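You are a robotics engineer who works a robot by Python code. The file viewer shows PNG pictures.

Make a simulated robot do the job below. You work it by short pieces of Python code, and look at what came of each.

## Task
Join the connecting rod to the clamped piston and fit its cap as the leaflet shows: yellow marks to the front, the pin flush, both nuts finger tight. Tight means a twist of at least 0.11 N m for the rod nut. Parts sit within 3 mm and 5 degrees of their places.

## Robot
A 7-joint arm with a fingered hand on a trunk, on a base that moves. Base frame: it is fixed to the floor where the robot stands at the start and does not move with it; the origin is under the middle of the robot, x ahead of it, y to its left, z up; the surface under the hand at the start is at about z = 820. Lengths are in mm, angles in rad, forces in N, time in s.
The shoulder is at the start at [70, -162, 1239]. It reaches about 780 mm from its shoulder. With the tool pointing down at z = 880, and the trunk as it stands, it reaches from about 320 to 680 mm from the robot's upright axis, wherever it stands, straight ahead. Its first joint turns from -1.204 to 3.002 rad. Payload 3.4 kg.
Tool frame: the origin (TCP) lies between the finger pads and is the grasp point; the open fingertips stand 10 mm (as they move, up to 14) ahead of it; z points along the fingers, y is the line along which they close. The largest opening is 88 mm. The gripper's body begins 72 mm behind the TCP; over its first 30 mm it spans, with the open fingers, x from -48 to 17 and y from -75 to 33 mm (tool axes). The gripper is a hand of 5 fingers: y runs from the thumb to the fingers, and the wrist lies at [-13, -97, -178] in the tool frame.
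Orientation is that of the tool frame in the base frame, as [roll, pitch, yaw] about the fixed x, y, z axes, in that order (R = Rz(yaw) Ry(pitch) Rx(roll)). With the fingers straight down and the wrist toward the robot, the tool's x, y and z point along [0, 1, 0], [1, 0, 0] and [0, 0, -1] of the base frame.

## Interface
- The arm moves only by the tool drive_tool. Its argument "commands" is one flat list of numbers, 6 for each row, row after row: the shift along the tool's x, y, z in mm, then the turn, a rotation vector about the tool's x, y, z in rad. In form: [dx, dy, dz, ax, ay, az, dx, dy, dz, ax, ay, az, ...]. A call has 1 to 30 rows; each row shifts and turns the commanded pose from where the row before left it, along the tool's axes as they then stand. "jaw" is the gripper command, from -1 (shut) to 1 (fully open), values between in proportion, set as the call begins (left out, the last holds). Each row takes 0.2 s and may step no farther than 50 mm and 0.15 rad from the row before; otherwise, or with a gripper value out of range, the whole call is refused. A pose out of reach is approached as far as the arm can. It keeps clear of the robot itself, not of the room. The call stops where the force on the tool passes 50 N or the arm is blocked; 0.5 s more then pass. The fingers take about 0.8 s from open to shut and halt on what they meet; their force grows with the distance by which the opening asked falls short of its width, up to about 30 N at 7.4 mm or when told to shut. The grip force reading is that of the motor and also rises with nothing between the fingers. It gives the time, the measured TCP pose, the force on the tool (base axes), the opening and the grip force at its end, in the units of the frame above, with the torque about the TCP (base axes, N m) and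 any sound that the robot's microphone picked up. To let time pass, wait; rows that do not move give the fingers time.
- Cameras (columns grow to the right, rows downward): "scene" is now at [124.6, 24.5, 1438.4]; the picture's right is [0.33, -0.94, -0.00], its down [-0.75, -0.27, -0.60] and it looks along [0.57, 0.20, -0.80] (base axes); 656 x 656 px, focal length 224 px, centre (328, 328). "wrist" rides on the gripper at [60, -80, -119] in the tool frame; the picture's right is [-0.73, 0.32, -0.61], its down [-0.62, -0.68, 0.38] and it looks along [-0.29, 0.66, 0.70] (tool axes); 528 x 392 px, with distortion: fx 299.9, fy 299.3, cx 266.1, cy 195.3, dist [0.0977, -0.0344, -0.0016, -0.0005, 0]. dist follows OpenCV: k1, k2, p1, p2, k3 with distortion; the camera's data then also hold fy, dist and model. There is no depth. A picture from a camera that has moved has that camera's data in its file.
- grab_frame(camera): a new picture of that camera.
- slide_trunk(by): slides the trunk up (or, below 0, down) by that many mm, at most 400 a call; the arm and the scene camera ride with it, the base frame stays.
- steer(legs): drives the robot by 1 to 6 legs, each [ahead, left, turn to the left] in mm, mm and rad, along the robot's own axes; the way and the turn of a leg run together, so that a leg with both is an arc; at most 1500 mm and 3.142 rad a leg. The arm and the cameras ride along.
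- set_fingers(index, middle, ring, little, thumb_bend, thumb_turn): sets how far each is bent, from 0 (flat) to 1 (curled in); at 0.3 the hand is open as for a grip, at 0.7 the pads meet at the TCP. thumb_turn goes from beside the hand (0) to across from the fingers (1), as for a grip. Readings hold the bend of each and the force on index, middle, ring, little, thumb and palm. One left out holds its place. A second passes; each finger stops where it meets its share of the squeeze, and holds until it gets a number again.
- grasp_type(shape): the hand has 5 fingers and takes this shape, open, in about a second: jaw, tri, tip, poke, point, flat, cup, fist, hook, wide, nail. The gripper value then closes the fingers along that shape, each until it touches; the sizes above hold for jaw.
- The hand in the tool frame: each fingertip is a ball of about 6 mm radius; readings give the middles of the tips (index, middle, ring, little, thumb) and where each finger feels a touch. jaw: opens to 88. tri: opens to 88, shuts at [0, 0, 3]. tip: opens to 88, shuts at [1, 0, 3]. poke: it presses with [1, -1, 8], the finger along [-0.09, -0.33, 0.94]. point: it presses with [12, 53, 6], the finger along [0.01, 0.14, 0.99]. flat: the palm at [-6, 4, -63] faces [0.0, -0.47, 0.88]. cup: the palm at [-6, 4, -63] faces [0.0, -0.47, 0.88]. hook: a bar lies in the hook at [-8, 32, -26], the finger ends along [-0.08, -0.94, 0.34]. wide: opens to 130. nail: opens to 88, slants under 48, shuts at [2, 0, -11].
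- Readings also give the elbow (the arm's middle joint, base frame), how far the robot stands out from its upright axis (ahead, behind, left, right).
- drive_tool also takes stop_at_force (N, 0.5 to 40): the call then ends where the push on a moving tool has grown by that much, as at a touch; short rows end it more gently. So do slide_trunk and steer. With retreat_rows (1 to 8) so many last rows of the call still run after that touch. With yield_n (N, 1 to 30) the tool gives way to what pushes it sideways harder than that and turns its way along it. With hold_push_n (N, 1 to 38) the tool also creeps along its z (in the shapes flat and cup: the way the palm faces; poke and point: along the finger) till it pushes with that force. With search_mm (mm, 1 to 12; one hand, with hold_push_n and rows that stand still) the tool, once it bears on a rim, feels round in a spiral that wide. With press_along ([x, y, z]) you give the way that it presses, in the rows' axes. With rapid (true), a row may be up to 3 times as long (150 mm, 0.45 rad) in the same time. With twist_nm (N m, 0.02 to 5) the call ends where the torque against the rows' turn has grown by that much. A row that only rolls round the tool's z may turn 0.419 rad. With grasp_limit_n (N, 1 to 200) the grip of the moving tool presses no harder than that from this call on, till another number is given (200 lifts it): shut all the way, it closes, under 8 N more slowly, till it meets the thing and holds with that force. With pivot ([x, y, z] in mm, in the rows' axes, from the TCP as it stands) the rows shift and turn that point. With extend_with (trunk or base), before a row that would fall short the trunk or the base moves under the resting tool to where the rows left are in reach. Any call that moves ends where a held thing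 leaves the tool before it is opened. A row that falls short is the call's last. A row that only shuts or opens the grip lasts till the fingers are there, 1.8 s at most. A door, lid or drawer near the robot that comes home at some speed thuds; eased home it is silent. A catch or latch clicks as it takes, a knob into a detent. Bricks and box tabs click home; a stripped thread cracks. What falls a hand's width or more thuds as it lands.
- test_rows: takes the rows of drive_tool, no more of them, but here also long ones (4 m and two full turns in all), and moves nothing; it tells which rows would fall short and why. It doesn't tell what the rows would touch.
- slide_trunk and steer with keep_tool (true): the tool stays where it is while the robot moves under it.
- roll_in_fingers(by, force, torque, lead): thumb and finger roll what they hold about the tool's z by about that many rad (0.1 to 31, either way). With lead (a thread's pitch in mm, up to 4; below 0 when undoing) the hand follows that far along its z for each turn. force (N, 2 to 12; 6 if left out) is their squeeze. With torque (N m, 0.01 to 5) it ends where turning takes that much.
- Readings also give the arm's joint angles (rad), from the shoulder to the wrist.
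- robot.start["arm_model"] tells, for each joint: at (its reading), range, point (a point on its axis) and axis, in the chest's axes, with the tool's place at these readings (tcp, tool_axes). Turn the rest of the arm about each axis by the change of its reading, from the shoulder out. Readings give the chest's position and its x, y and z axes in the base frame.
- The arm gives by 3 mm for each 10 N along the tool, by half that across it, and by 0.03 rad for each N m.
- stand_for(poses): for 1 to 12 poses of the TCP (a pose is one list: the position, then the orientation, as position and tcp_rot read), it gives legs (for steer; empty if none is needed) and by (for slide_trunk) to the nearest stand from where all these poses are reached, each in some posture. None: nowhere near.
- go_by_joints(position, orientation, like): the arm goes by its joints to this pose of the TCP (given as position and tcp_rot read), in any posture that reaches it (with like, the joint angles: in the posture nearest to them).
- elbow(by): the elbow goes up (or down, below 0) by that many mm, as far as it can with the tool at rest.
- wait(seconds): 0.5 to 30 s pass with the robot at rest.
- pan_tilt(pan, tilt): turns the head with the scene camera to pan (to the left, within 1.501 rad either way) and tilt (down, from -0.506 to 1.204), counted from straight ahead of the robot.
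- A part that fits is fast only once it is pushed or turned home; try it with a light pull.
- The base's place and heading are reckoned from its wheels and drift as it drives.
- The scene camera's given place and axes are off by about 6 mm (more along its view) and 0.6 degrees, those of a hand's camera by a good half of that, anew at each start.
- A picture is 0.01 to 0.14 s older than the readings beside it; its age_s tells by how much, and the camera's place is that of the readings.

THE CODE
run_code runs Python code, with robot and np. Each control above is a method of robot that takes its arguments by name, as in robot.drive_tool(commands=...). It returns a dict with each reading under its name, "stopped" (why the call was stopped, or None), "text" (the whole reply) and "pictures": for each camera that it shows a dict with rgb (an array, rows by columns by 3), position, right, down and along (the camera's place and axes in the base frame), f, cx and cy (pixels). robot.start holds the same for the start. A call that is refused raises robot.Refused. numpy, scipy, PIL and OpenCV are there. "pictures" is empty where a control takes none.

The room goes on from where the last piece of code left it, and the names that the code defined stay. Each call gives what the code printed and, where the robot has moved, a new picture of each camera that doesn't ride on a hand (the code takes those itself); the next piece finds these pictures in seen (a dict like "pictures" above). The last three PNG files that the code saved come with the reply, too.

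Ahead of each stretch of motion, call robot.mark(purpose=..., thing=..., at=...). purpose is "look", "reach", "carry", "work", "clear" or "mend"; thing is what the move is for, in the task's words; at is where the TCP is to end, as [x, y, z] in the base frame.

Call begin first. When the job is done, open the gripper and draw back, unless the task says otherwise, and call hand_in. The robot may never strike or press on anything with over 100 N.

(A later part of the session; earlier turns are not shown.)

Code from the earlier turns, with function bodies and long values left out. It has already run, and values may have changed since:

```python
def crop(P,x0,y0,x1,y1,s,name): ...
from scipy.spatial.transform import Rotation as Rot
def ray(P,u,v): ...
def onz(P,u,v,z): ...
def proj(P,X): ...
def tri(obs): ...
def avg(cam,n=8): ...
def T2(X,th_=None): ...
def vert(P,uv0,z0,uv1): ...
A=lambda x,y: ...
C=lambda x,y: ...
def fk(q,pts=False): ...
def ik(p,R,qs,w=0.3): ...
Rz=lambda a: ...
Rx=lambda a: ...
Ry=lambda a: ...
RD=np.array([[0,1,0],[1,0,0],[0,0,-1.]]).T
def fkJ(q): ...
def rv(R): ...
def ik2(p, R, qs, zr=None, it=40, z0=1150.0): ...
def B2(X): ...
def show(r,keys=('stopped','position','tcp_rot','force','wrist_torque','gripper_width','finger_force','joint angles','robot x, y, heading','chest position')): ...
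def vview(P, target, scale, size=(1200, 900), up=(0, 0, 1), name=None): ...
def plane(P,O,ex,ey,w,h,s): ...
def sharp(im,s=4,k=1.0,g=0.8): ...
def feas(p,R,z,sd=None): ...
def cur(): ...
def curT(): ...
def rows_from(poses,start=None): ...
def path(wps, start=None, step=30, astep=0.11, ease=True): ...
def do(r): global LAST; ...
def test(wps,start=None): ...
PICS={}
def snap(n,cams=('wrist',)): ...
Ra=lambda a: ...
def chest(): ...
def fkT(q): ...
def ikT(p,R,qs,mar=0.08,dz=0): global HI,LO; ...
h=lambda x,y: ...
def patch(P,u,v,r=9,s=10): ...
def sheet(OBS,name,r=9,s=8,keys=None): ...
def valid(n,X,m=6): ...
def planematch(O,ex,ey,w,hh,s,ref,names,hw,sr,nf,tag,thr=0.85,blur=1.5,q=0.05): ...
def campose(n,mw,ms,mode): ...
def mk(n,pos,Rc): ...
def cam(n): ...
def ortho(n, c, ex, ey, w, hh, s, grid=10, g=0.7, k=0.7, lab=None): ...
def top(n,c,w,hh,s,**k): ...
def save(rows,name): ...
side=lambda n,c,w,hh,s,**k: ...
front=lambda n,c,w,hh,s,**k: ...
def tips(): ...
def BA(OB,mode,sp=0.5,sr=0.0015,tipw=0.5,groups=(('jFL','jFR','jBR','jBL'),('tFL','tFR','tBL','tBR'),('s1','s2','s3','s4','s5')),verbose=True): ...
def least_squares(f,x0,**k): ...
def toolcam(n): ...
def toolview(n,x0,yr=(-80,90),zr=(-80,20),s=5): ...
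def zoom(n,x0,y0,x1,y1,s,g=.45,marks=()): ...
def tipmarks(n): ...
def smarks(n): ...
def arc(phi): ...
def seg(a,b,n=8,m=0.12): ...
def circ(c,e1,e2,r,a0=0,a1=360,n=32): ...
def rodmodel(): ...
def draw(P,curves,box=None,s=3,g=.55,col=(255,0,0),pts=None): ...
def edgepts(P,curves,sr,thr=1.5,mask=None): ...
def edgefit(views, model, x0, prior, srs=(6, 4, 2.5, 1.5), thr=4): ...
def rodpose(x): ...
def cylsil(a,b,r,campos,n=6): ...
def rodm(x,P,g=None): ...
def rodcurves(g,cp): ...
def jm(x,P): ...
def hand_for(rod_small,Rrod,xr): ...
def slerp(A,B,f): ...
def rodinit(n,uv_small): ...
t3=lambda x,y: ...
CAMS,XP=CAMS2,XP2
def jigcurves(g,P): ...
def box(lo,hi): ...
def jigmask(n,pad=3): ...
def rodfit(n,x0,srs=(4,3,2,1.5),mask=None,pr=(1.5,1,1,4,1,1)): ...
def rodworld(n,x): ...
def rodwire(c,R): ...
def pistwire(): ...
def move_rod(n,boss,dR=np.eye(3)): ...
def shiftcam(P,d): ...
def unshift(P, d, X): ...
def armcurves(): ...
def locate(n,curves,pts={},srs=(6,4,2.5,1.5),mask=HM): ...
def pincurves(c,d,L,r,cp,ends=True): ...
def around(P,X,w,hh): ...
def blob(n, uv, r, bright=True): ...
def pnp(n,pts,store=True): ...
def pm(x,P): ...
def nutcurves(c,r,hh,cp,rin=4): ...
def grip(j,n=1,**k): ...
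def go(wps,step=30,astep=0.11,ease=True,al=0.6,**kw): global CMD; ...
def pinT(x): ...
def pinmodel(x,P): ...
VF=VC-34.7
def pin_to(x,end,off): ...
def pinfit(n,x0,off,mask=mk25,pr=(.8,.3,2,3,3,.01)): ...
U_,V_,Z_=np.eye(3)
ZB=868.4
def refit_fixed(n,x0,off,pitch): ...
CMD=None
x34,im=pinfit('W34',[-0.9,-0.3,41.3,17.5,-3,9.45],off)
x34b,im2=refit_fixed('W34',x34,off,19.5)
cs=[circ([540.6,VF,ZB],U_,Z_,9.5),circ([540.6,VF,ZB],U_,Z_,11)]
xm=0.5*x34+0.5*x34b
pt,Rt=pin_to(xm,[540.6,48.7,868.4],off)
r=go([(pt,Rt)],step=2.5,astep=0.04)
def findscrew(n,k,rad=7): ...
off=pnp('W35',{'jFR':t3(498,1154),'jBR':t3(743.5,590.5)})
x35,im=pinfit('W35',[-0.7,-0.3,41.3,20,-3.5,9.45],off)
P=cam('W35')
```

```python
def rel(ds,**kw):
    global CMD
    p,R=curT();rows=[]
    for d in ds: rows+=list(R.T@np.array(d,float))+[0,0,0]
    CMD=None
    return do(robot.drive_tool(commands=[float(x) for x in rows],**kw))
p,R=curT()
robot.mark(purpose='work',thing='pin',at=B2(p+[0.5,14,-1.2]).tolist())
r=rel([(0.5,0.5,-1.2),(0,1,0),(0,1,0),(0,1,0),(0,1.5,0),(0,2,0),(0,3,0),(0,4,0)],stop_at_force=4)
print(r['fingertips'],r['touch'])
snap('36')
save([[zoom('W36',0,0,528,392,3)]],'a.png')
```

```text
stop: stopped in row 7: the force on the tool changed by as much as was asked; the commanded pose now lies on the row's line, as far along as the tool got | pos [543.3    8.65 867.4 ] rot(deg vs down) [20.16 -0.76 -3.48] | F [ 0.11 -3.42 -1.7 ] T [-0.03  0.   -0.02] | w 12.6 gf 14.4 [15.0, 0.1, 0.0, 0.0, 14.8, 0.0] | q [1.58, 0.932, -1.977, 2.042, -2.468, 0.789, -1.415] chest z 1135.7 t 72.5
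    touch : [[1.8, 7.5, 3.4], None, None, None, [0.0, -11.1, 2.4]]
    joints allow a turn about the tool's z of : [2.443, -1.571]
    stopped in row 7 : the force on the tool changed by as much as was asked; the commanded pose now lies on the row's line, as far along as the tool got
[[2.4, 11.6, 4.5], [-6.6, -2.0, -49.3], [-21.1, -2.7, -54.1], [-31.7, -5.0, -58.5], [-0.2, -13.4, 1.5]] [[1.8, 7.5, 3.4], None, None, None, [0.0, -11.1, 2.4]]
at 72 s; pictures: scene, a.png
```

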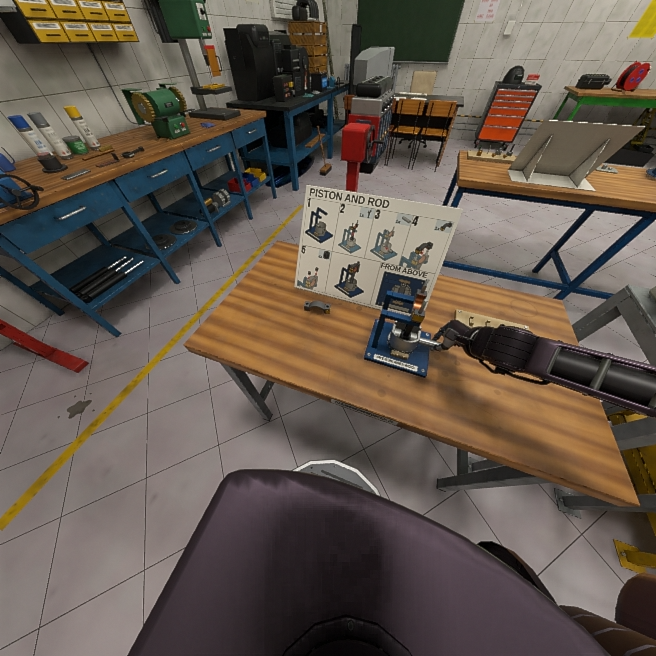

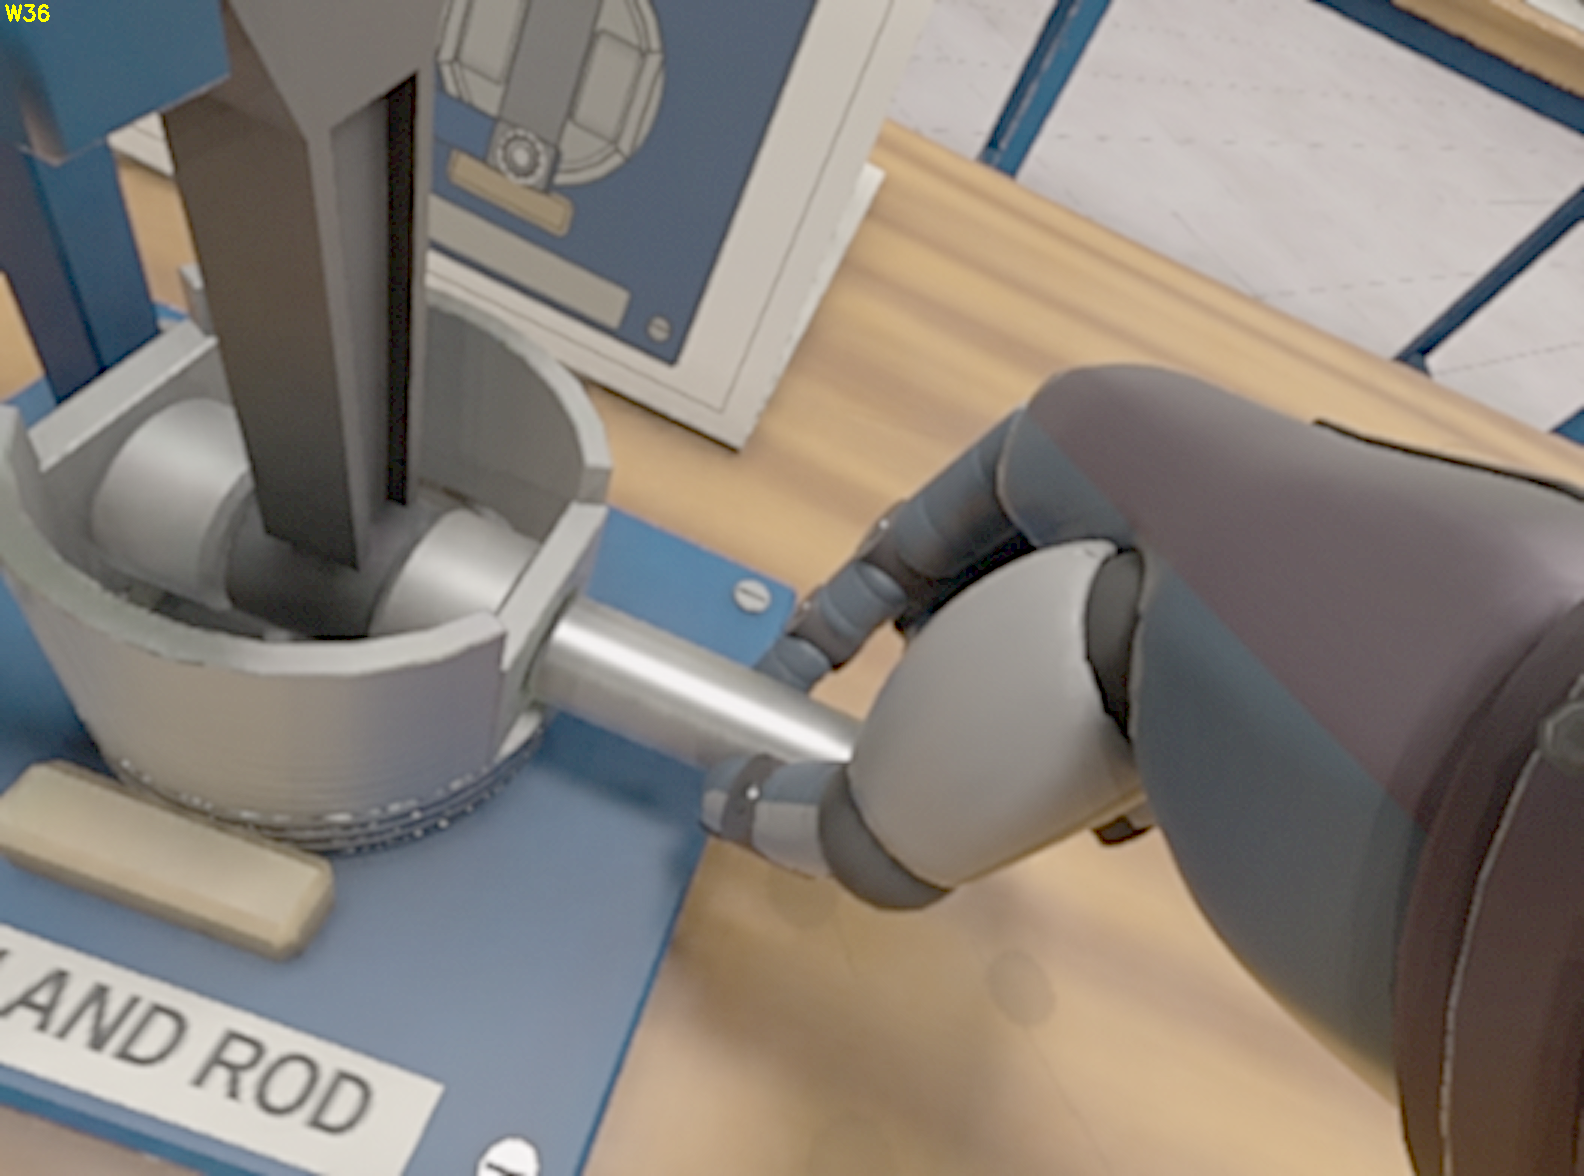

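```python
off=pnp('W36',{'jFR':t3(508,1170),'jBR':t3(751.5,595.5)})
x36,im=pinfit('W36',[-0.7,-0.3,41.3,20,-3.5,9.45],off)
x36b,im2=refit_fixed('W36',x36,off,20)
P=cam('W36')
save([[top('W36',(540,25,835),110,90,8),top('W35',(540,25,835),110,90,8)]],'c.png')
save([[draw(P,cs,(160,180,220,250),14),zoom('W36',160,180,220,250,14)]],'b.png')
print([k for k in PICS])
```

```text
W36 cam corr [-0.67  0.28  0.07] [0.01 0.02 0.01] res [-0.01  0.04 -0.02 -0.03]
   true TCP - read TCP [-0.71  0.32  0.03]
W36 [-1.46 -0.23 42.03 19.75 -3.94  9.45] [0.22 0.29 0.09 1.16 0.77 0.01] 0.08 left end [541.    51.   867.92] dir deg [-0.17 57.29  0.37]
W36 [-1.48 -0.23 42.03 20.   -3.76  9.45] [0.2  0.27 0.09 0.01 0.31 0.01] 0.06 left end [541.12  51.   867.74] dir deg [ 0.01 57.3   0.12]
['W0', 'S0', 'W1', 'S1', 'W2', 'S2', 'W3', 'W4', 'S4', 'W5', 'S5', 'W6', 'S6', 'W7', 'S7', 'W8', 'S8', 'W9', 'S9', 'W10', 'W11', 'W12', 'W13', 'W14', 'W15', 'W16', 'S16', 'W17', 'S17', 'W18', 'S18', 'W19', 'W20', 'S20', 'W21', 'S21', 'W22', 'S22', 'W23', 'S23', 'W24', 'S24', 'W25', 'W26', 'S26', 'W27', 'S27', 'W28', 'W29', 'W30', 'W31', 'W32', 'S32', 'W33', 'S33', 'W34', 'W35', 'W36']
at 72 s; pictures: c.png, b.png
```

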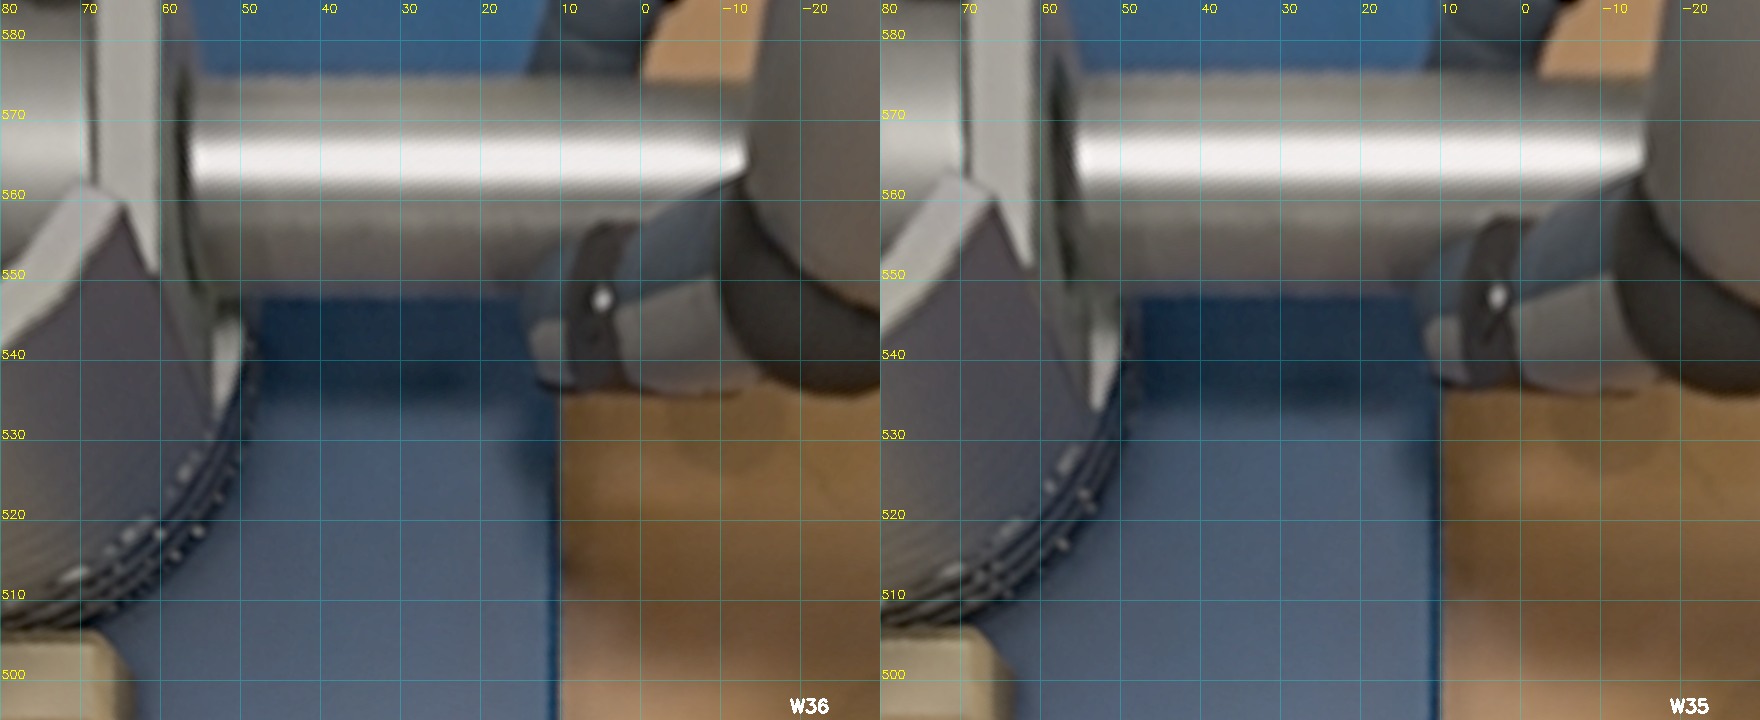

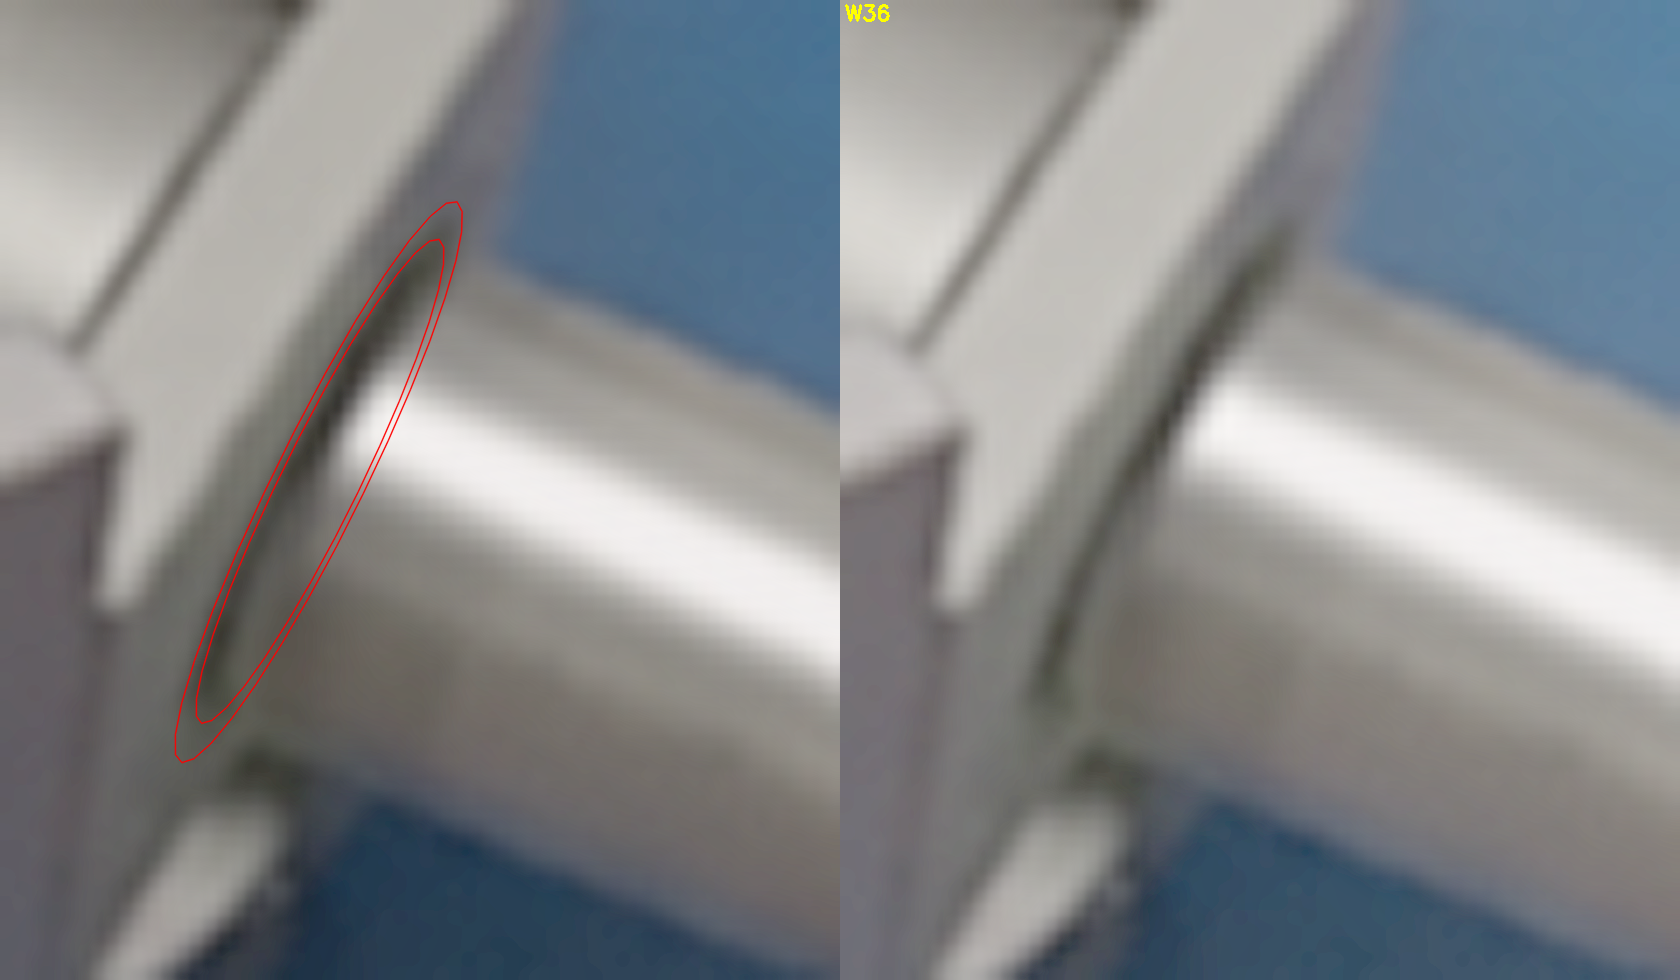

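```python
ims=[];
for n in [k for k in PICS if k[0]=='W']:
    P=cam(n);c=np.array([540.6,VF,ZB]);uv=proj(P,c)[0];d=P['position']-c
    if 5<uv[0]<523 and 5<uv[1]<387 and d[1]<-15 and (-d)@P['along']>0: print(n,uv.round(),d.round(),round(np.degrees(np.arcsin(-d[1]/np.linalg.norm(d)))))
```

```text
W4 [ 89. 150.] [-161. -105.  261.] 19
W26 [122. 157.] [-86. -42. 133.] 15
W27 [176. 204.] [-85. -38. 137.] 13
W28 [175. 201.] [-86. -39. 137.] 14
W29 [176. 203.] [-85. -38. 137.] 13
W30 [177. 213.] [-81. -23. 134.] 8
W31 [183. 214.] [-82. -21. 135.] 8
W32 [181. 215.] [-82. -21. 136.] 8
W33 [181. 210.] [-83. -22. 133.] 8
W34 [184. 205.] [-84. -21. 133.] 8
W35 [179. 212.] [-83. -25. 135.] 9
W36 [183. 214.] [-82. -22. 133.] 8
at 72 s; pictures: none, as the robot has not moved
```

```python
ims=[side(n,(540.6,VF,866),60,60,10) for n in ['W4','W26','W27','W35','W36','W30']]
save([ims[:3],ims[3:]],'a.png')
def zz(n,c,r=26,s=12,g=.55):
    uv=proj(cam(n),np.array(c,float))[0].round().astype(int);return zoom(n,uv[0]-r,uv[1]-r,uv[0]+r,uv[1]+r,s,g)
ims=[zz(n,(540.6,VF-3,ZB)) for n in ['W4','W26','W27','W35','W36','W31']]
save([ims[:3],ims[3:]],'b.png')
```

```text
at 72 s; pictures: a.png, b.png
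```

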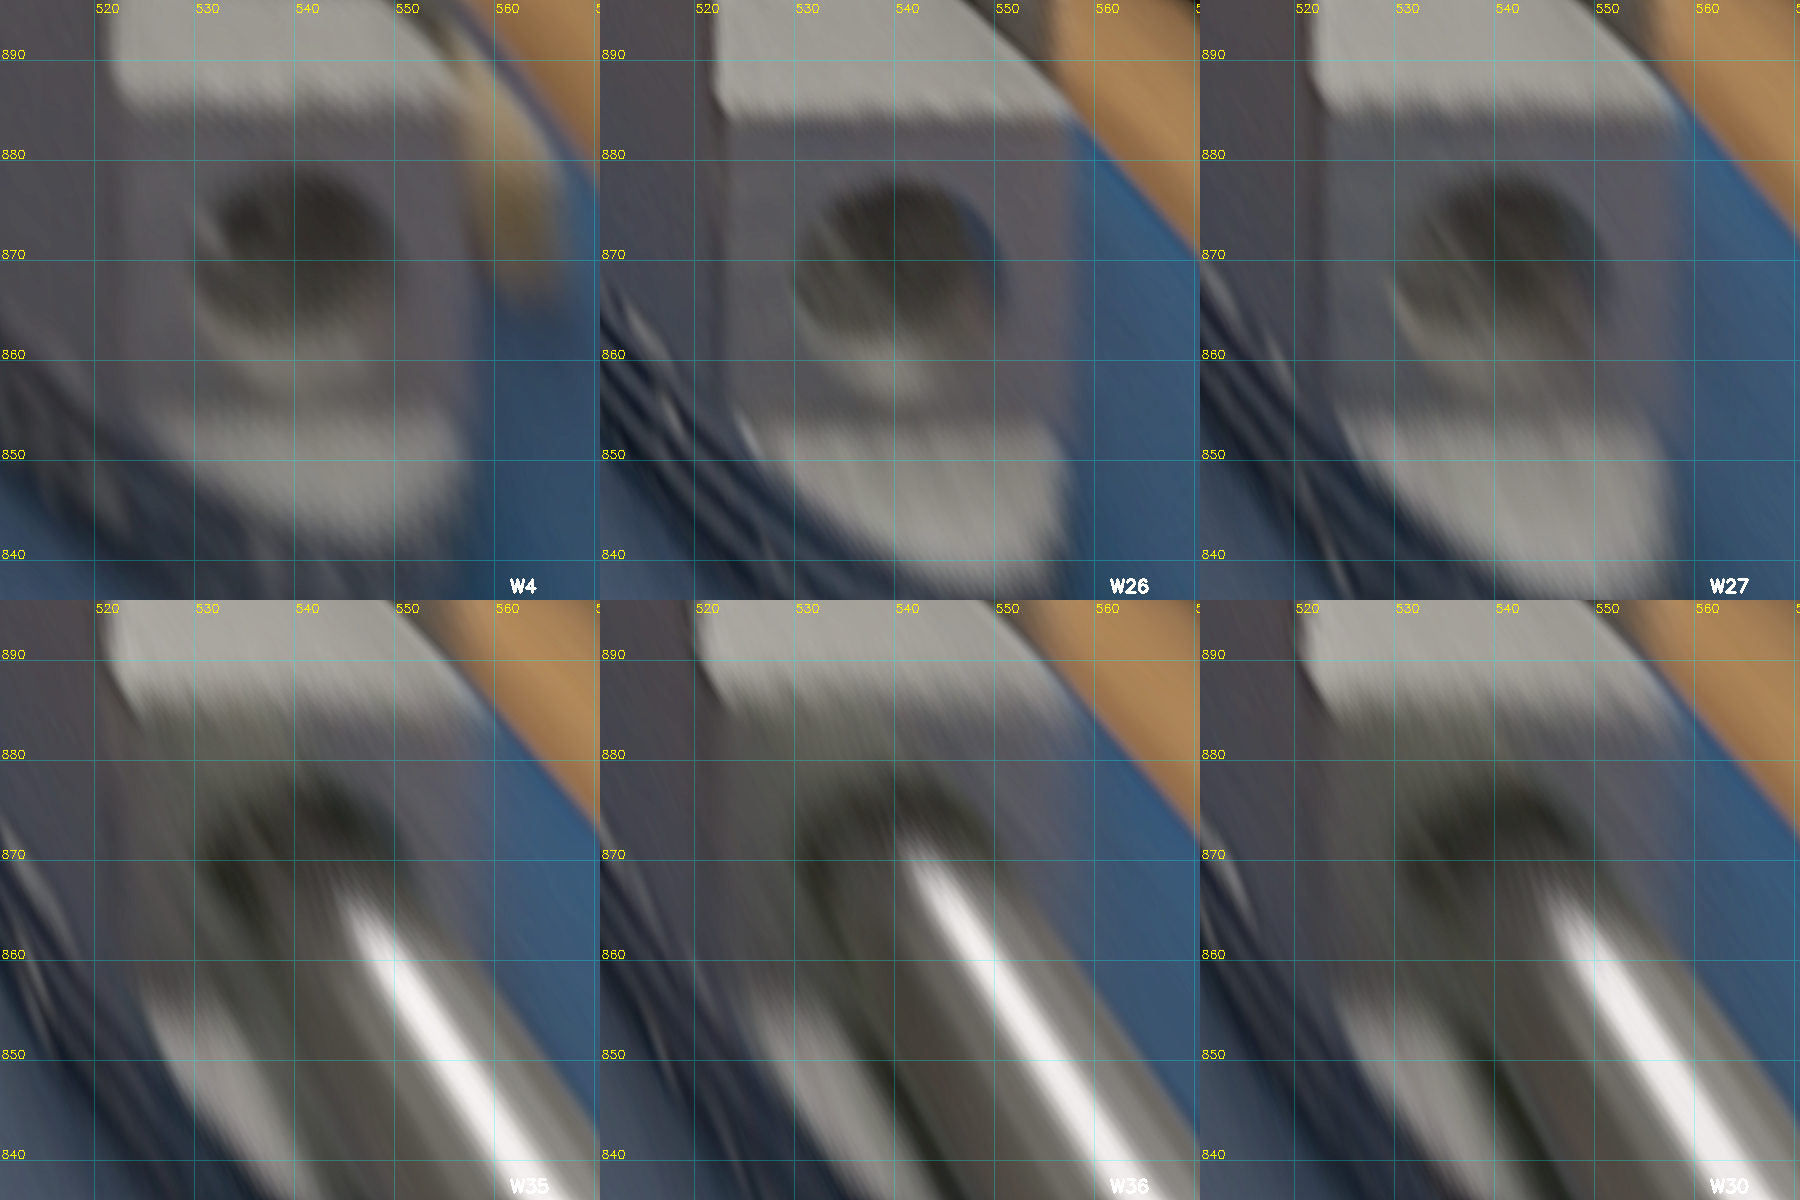

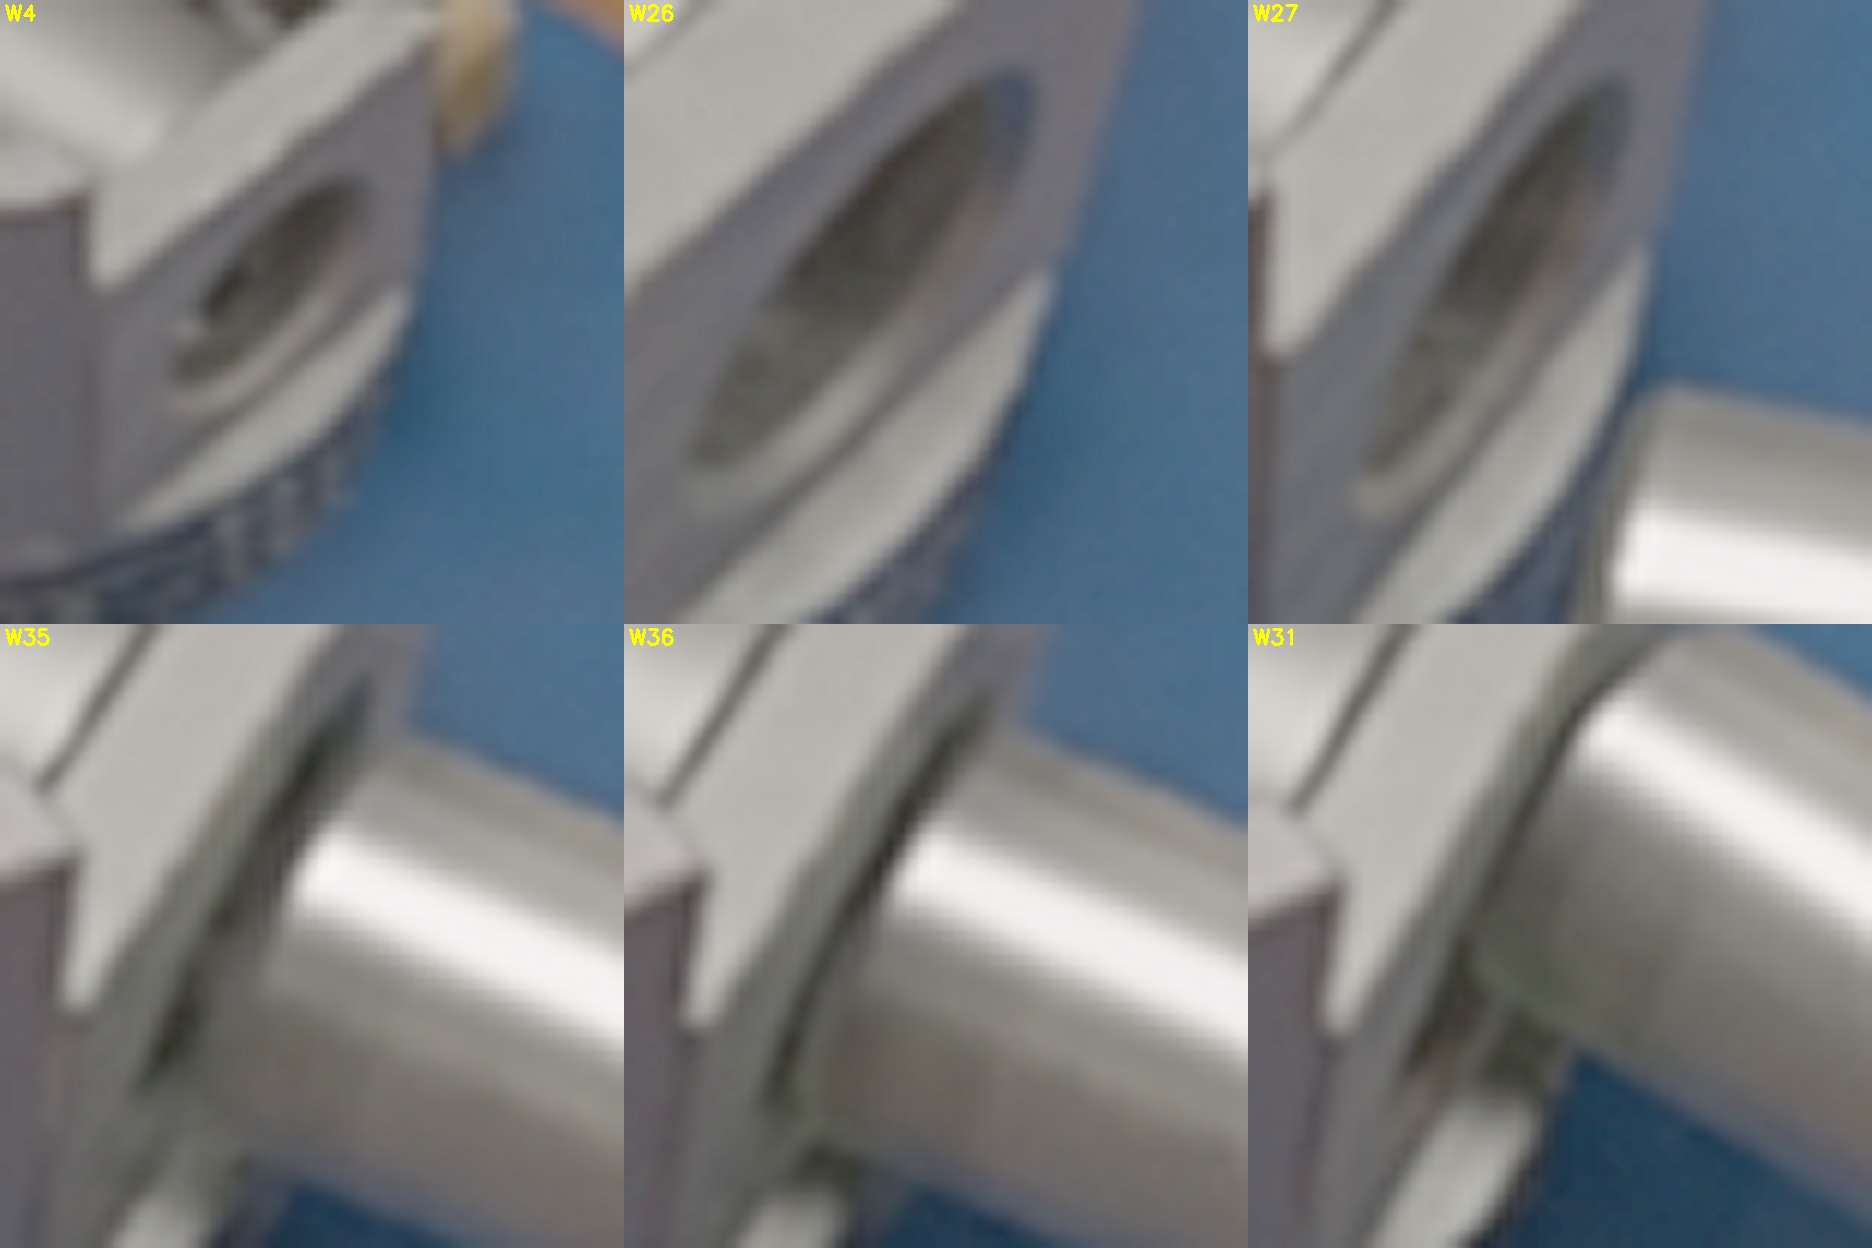

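```python
p,R=curT()
robot.mark(purpose='work',thing='pin',at=B2(p+[0,12,0]).tolist())
r=rel([(-0.3,1,0),(0,1,0),(0,1,0),(0,1.5,0),(0,1.5,0),(0,2,0),(0,2,0),(0,2,0)],stop_at_force=6)
print(r['fingertips'],r['touch'])
snap('37')
save([[zoom('W37',0,0,528,392,3)]],'a.png')
save([[zz('W36',(540.6,VF-3,ZB),36,12),zz('W37',(540.6,VF-3,ZB),36,12)]],'b.png')
```

```text
stop: stopped in row 6: the force on the tool changed by as much as was asked; the commanded pose now lies on the row's line, as far along as the tool got | pos [542.59  10.89 866.3 ] rot(deg vs down) [20.04 -0.88 -3.56] | F [-0.05 -4.21  0.  ] T [-0.02  0.04  0.01] | w 11.5 gf 15.5 [14.0, 0.0, 0.0, 0.0, 14.0, 0.1] | q [1.578, 0.929, -1.972, 2.047, -2.473, 0.801, -1.41] chest z 1135.2 t 74.2
    touch : [[0.1, 8.0, 2.6], None, None, None, [1.5, -9.5, 2.1]]
    joints allow a turn about the tool's z of : [2.443, -0.873]
    stopped in row 6 : the force on the tool changed by as much as was asked; the commanded pose now lies on the row's line, as far along as the tool got
[[-0.3, 11.2, 3.4], [-6.6, -2.0, -49.3], [-21.1, -2.7, -54.1], [-31.7, -5.0, -58.5], [0.8, -13.9, 1.4]] [[0.1, 8.0, 2.6], None, None, None, [1.5, -9.5, 2.1]]
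at 74 s; pictures: scene, a.png, b.png
```

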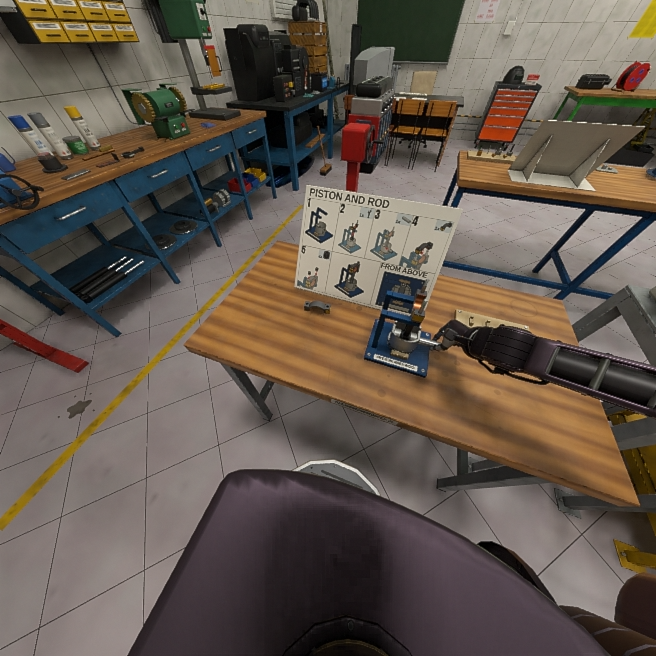

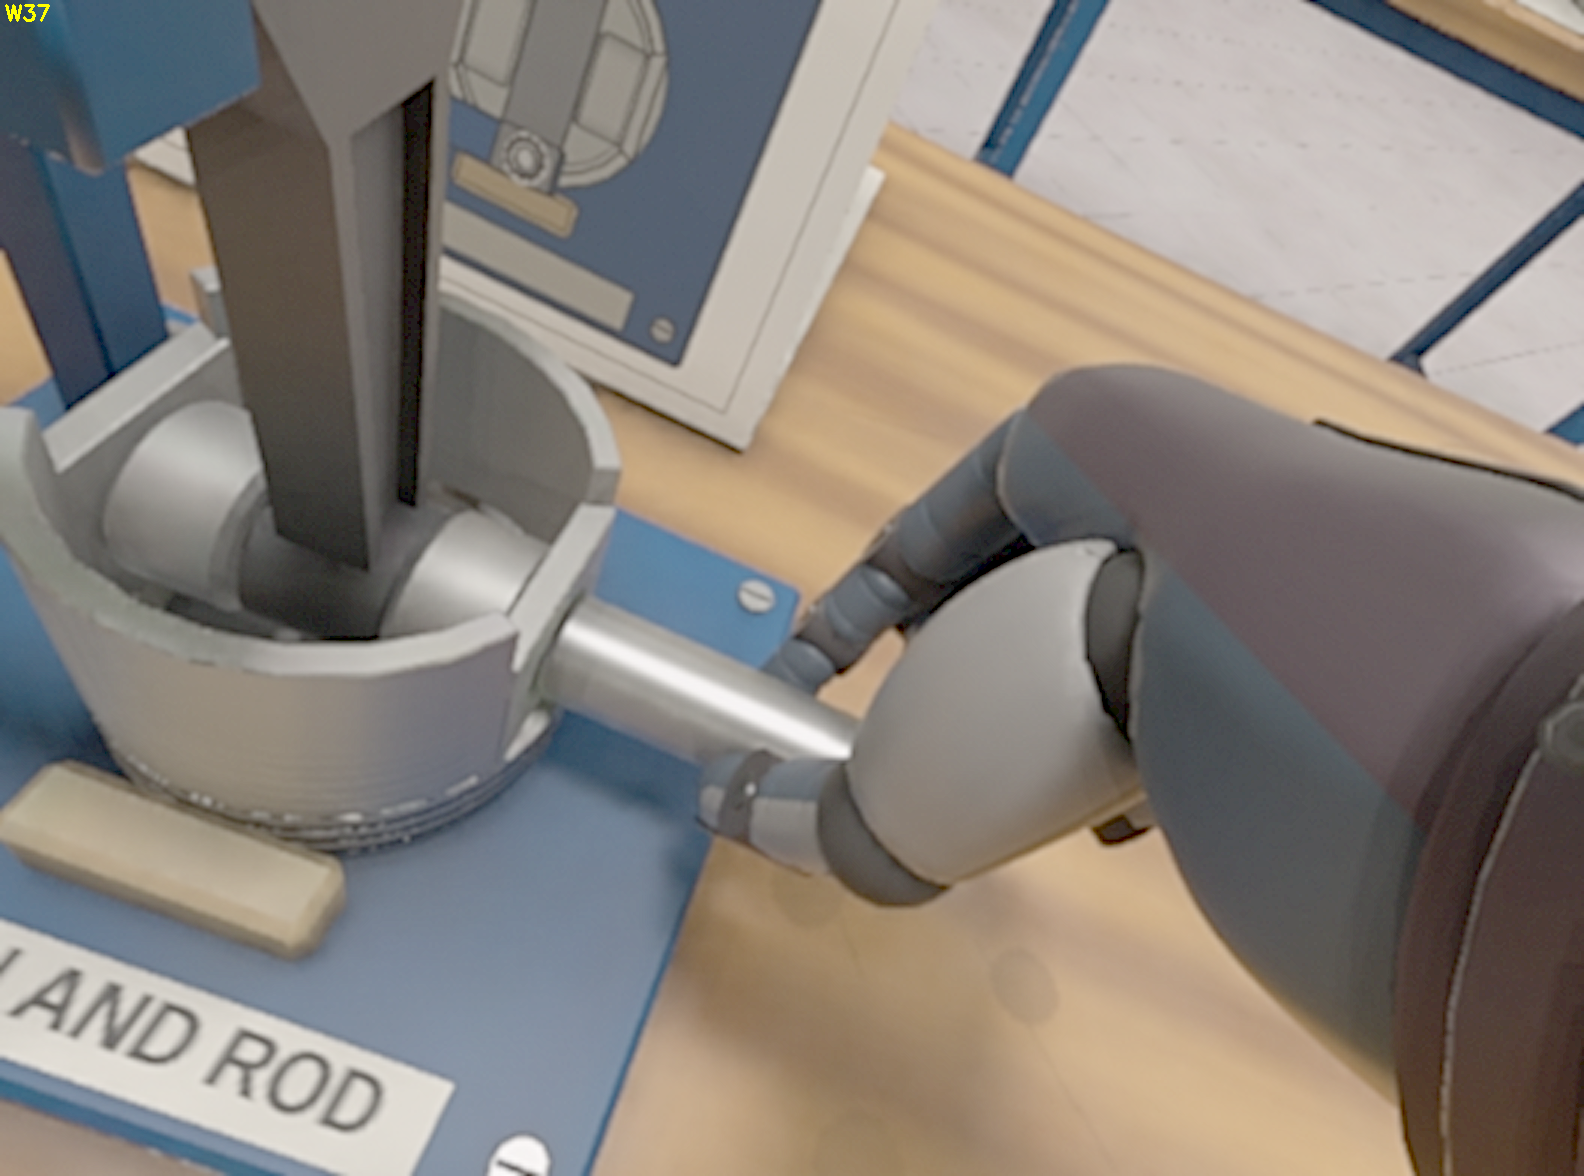

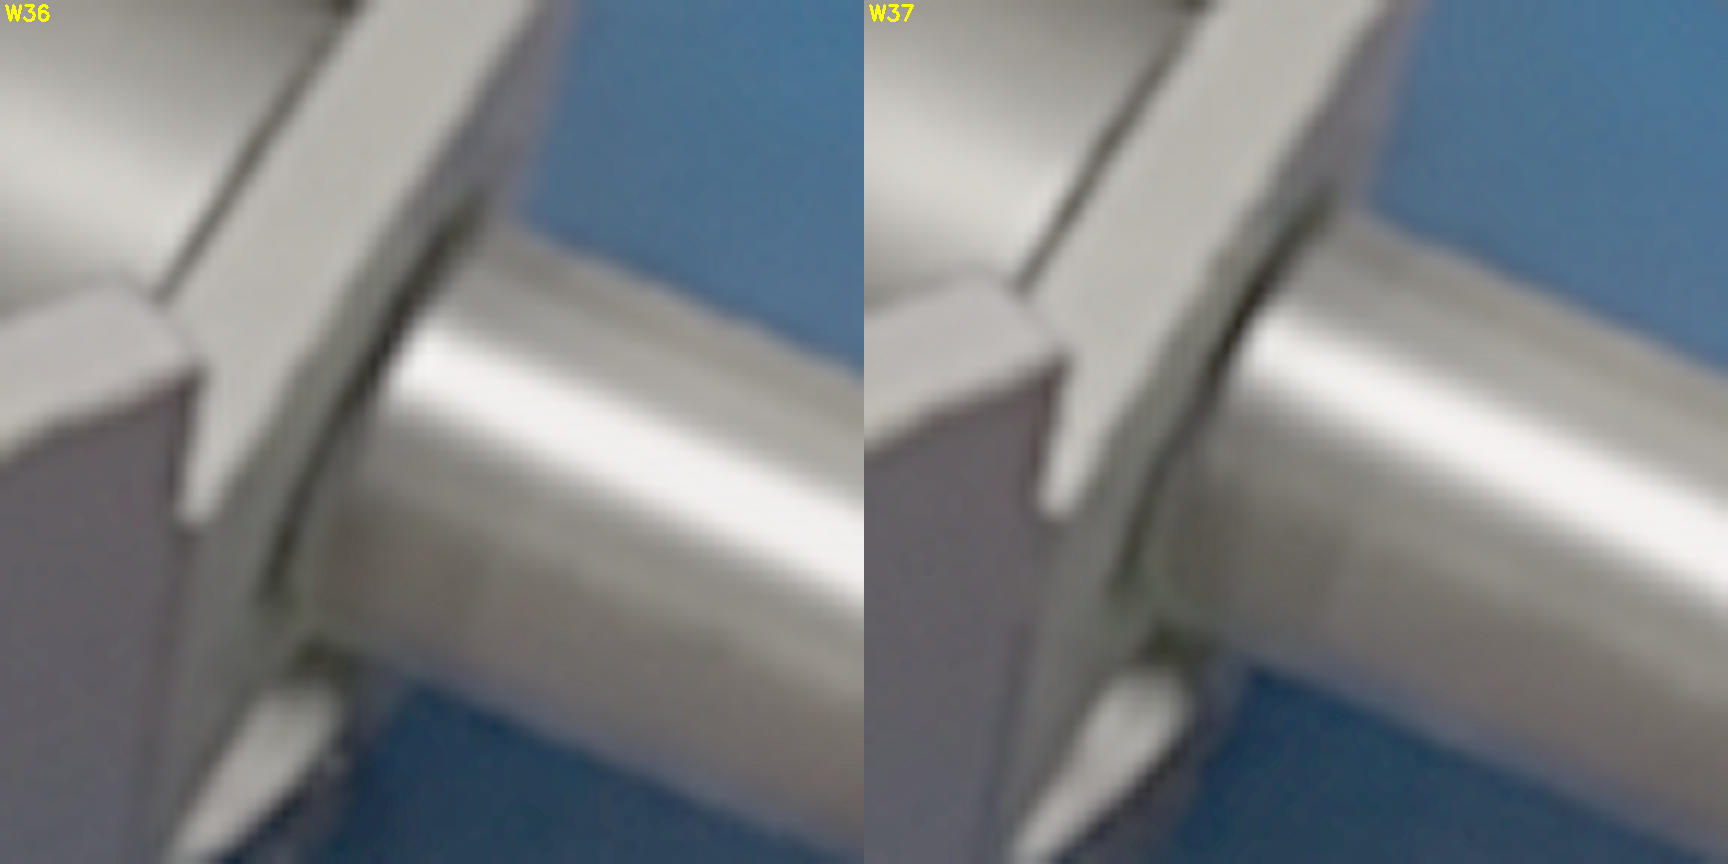

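```python
off=pnp('W37',{'jFR':t3(519,1168),'jBR':t3(756,596)})
x37,im=pinfit('W37',[-1.2,-0.3,40.3,20,-3.5,9.45],off)
save([[top('W37',(540,25,835),110,90,8),top('W36',(540,25,835),110,90,8)]],'c.png')
ims=[side(n,(540.6,VF,866),60,60,10) for n in ['W35','W36','W37']]
save([ims],'a.png')
print(r['text'])
```

```text
W37 cam corr [-0.74 -0.55  1.07] [-0.02 -0.01 -0.02] res [-0.04  0.09  0.12 -0.14]
   true TCP - read TCP [-0.72 -0.63  1.1 ]
W37 [-1.22 -0.22 39.19 20.79 -2.55  9.45] [0.22 0.29 0.12 1.35 0.89 0.01] 0.12 left end [541.52  49.44 867.07] dir deg [ 1.27 57.28 -0.77]
clock: 74.2
position: [510.3, 184.7, 866.3]
tcp_rot: [3.137, -0.35, 1.836]
force: [1.3, -4.0, 0.0]
wrist_torque: [-0.03, 0.03, 0.01]
gripper_width: 11.5
finger_force: 15.5
shape: tip
bend: [0.64, 1.0, 1.0, 1.0, 0.62, 1.0]
finger forces: [14.0, 0.0, 0.0, 0.0, 14.0, 0.1]
fingertips: [[-0.3, 11.2, 3.4], [-6.6, -2.0, -49.3], [-21.1, -2.7, -54.1], [-31.7, -5.0, -58.5], [0.8, -13.9, 1.4]]
touch: [[0.1, 8.0, 2.6], -, -, -, [1.5, -9.5, 2.1]]
joint angles: [1.578, 0.929, -1.972, 2.047, -2.473, 0.801, -1.41]
elbow: [382.7, -152.6, 1126.7]
joints allow a turn about the tool's z of: [2.443, -0.873]
trunk travel left (down, up): [-622.0, 318.0]
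robot x, y, heading: [-3.4, 136.8, 0.329]
stands out: [538.0, 261.0, 261.0, 466.0]
chest position: [-1.3, 132.6, 1135.2]
chest axes: [[0.9473, 0.3203, -0.0007], [-0.3203, 0.9473, 0.0026], [0.0015, -0.0023, 1.0]]
head pan, tilt: [0.34, 0.922]
stopped in row 6: the force on the tool changed by as much as was asked; the commanded pose now lies on the row's line, as far along as the tool got
at 74 s; pictures: c.png, a.png
```

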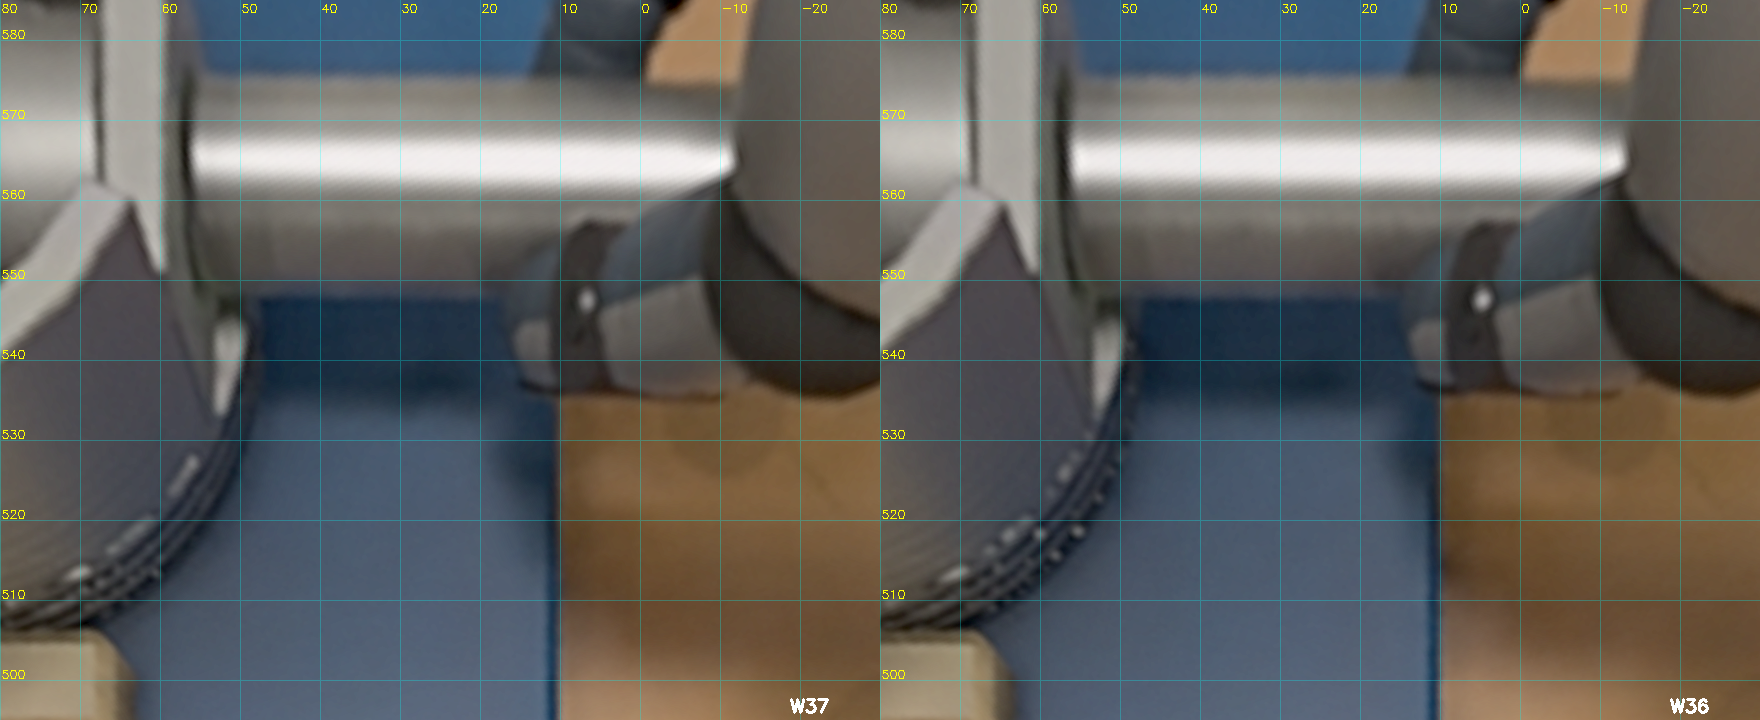

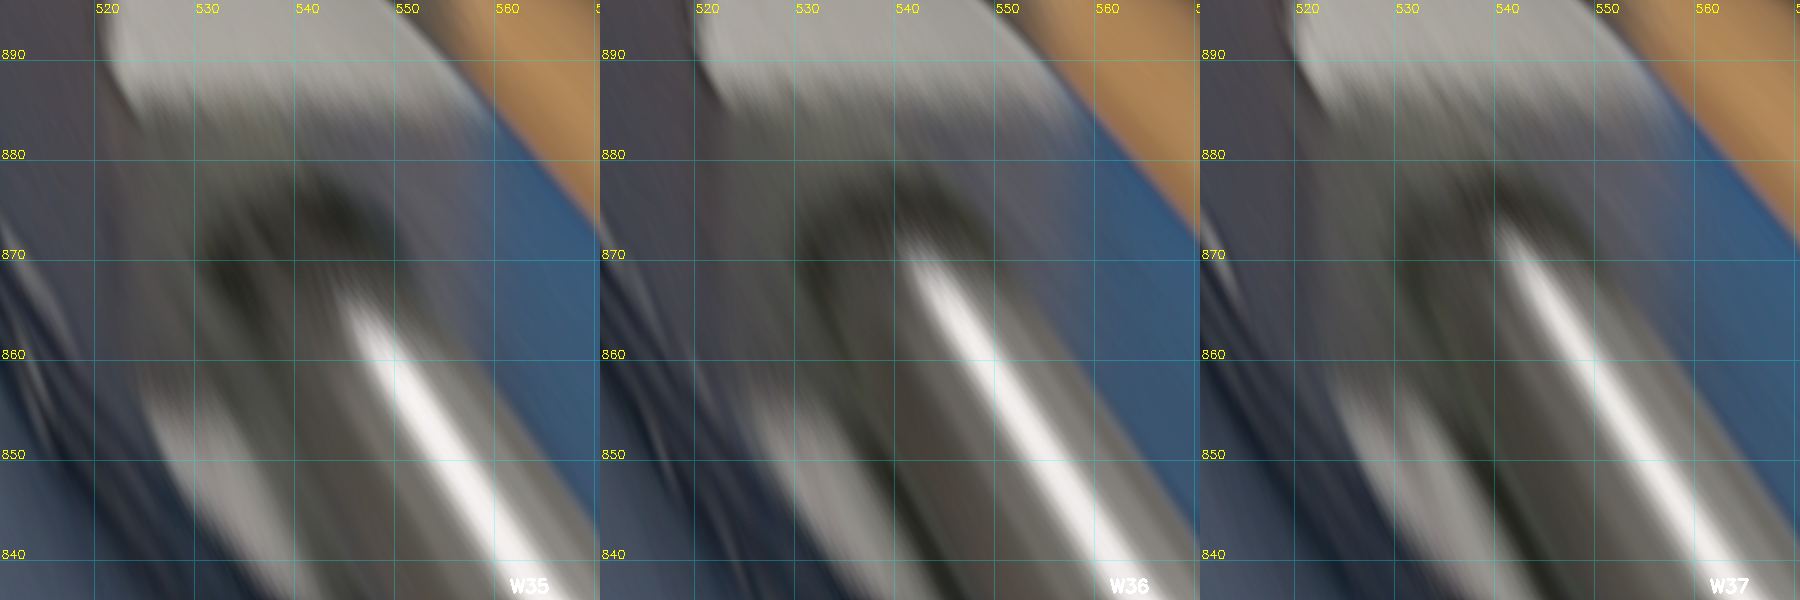

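```python
p,R=curT()
robot.mark(purpose='work',thing='pin',at=B2(p+[0,0,2]).tolist())
r=rel([(0,-0.3,1),(0,0,1),(0,0,0),(0,0,0),(0,0,0)])
print(r['fingertips'],r['touch'])
snap('38')
def autopnp(n,keys=('jBR','jFR'),rad=11):
    CAMS.pop(n,None);P=cam(n);pts={}
    for k in keys:
        uv=proj(P,T2(XP[k]))[0]
        if rad<uv[0]<528-rad and rad<uv[1]<392-rad: pts[k]=blob(n,uv,rad)
    print({k:np.round(np.array(v)*3+1) for k,v in pts.items()});return pts
autopnp('W38')
save([[zoom('W38',0,0,528,392,3)]],'a.png')
```

```text
stop: None | pos [543.47  10.7  868.2 ] rot(deg vs down) [20.04 -0.78 -3.6 ] | F [-0.65 -3.79 -0.1 ] T [-0.01  0.08  0.  ] | w 11.5 gf 15.1 [13.9, 0.0, 0.0, 0.0, 14.0, 0.0] | q [1.581, 0.93, -1.972, 2.051, -2.468, 0.803, -1.412] chest z 1135.2 t 75.2
    mean force : [0.16, -3.31, -0.6]
    touch : [[0.0, 8.1, 2.9], None, None, None, [0.8, -9.6, 1.9]]
    joints allow a turn about the tool's z of : [2.443, -1.571]
[[-0.3, 11.2, 3.4], [-6.6, -2.0, -49.3], [-21.1, -2.7, -54.1], [-31.7, -5.0, -58.5], [0.8, -13.9, 1.4]] [[0.0, 8.1, 2.9], None, None, None, [0.8, -9.6, 1.9]]
{'jBR': array([755., 598.])}
at 75 s; pictures: scene, a.png
```

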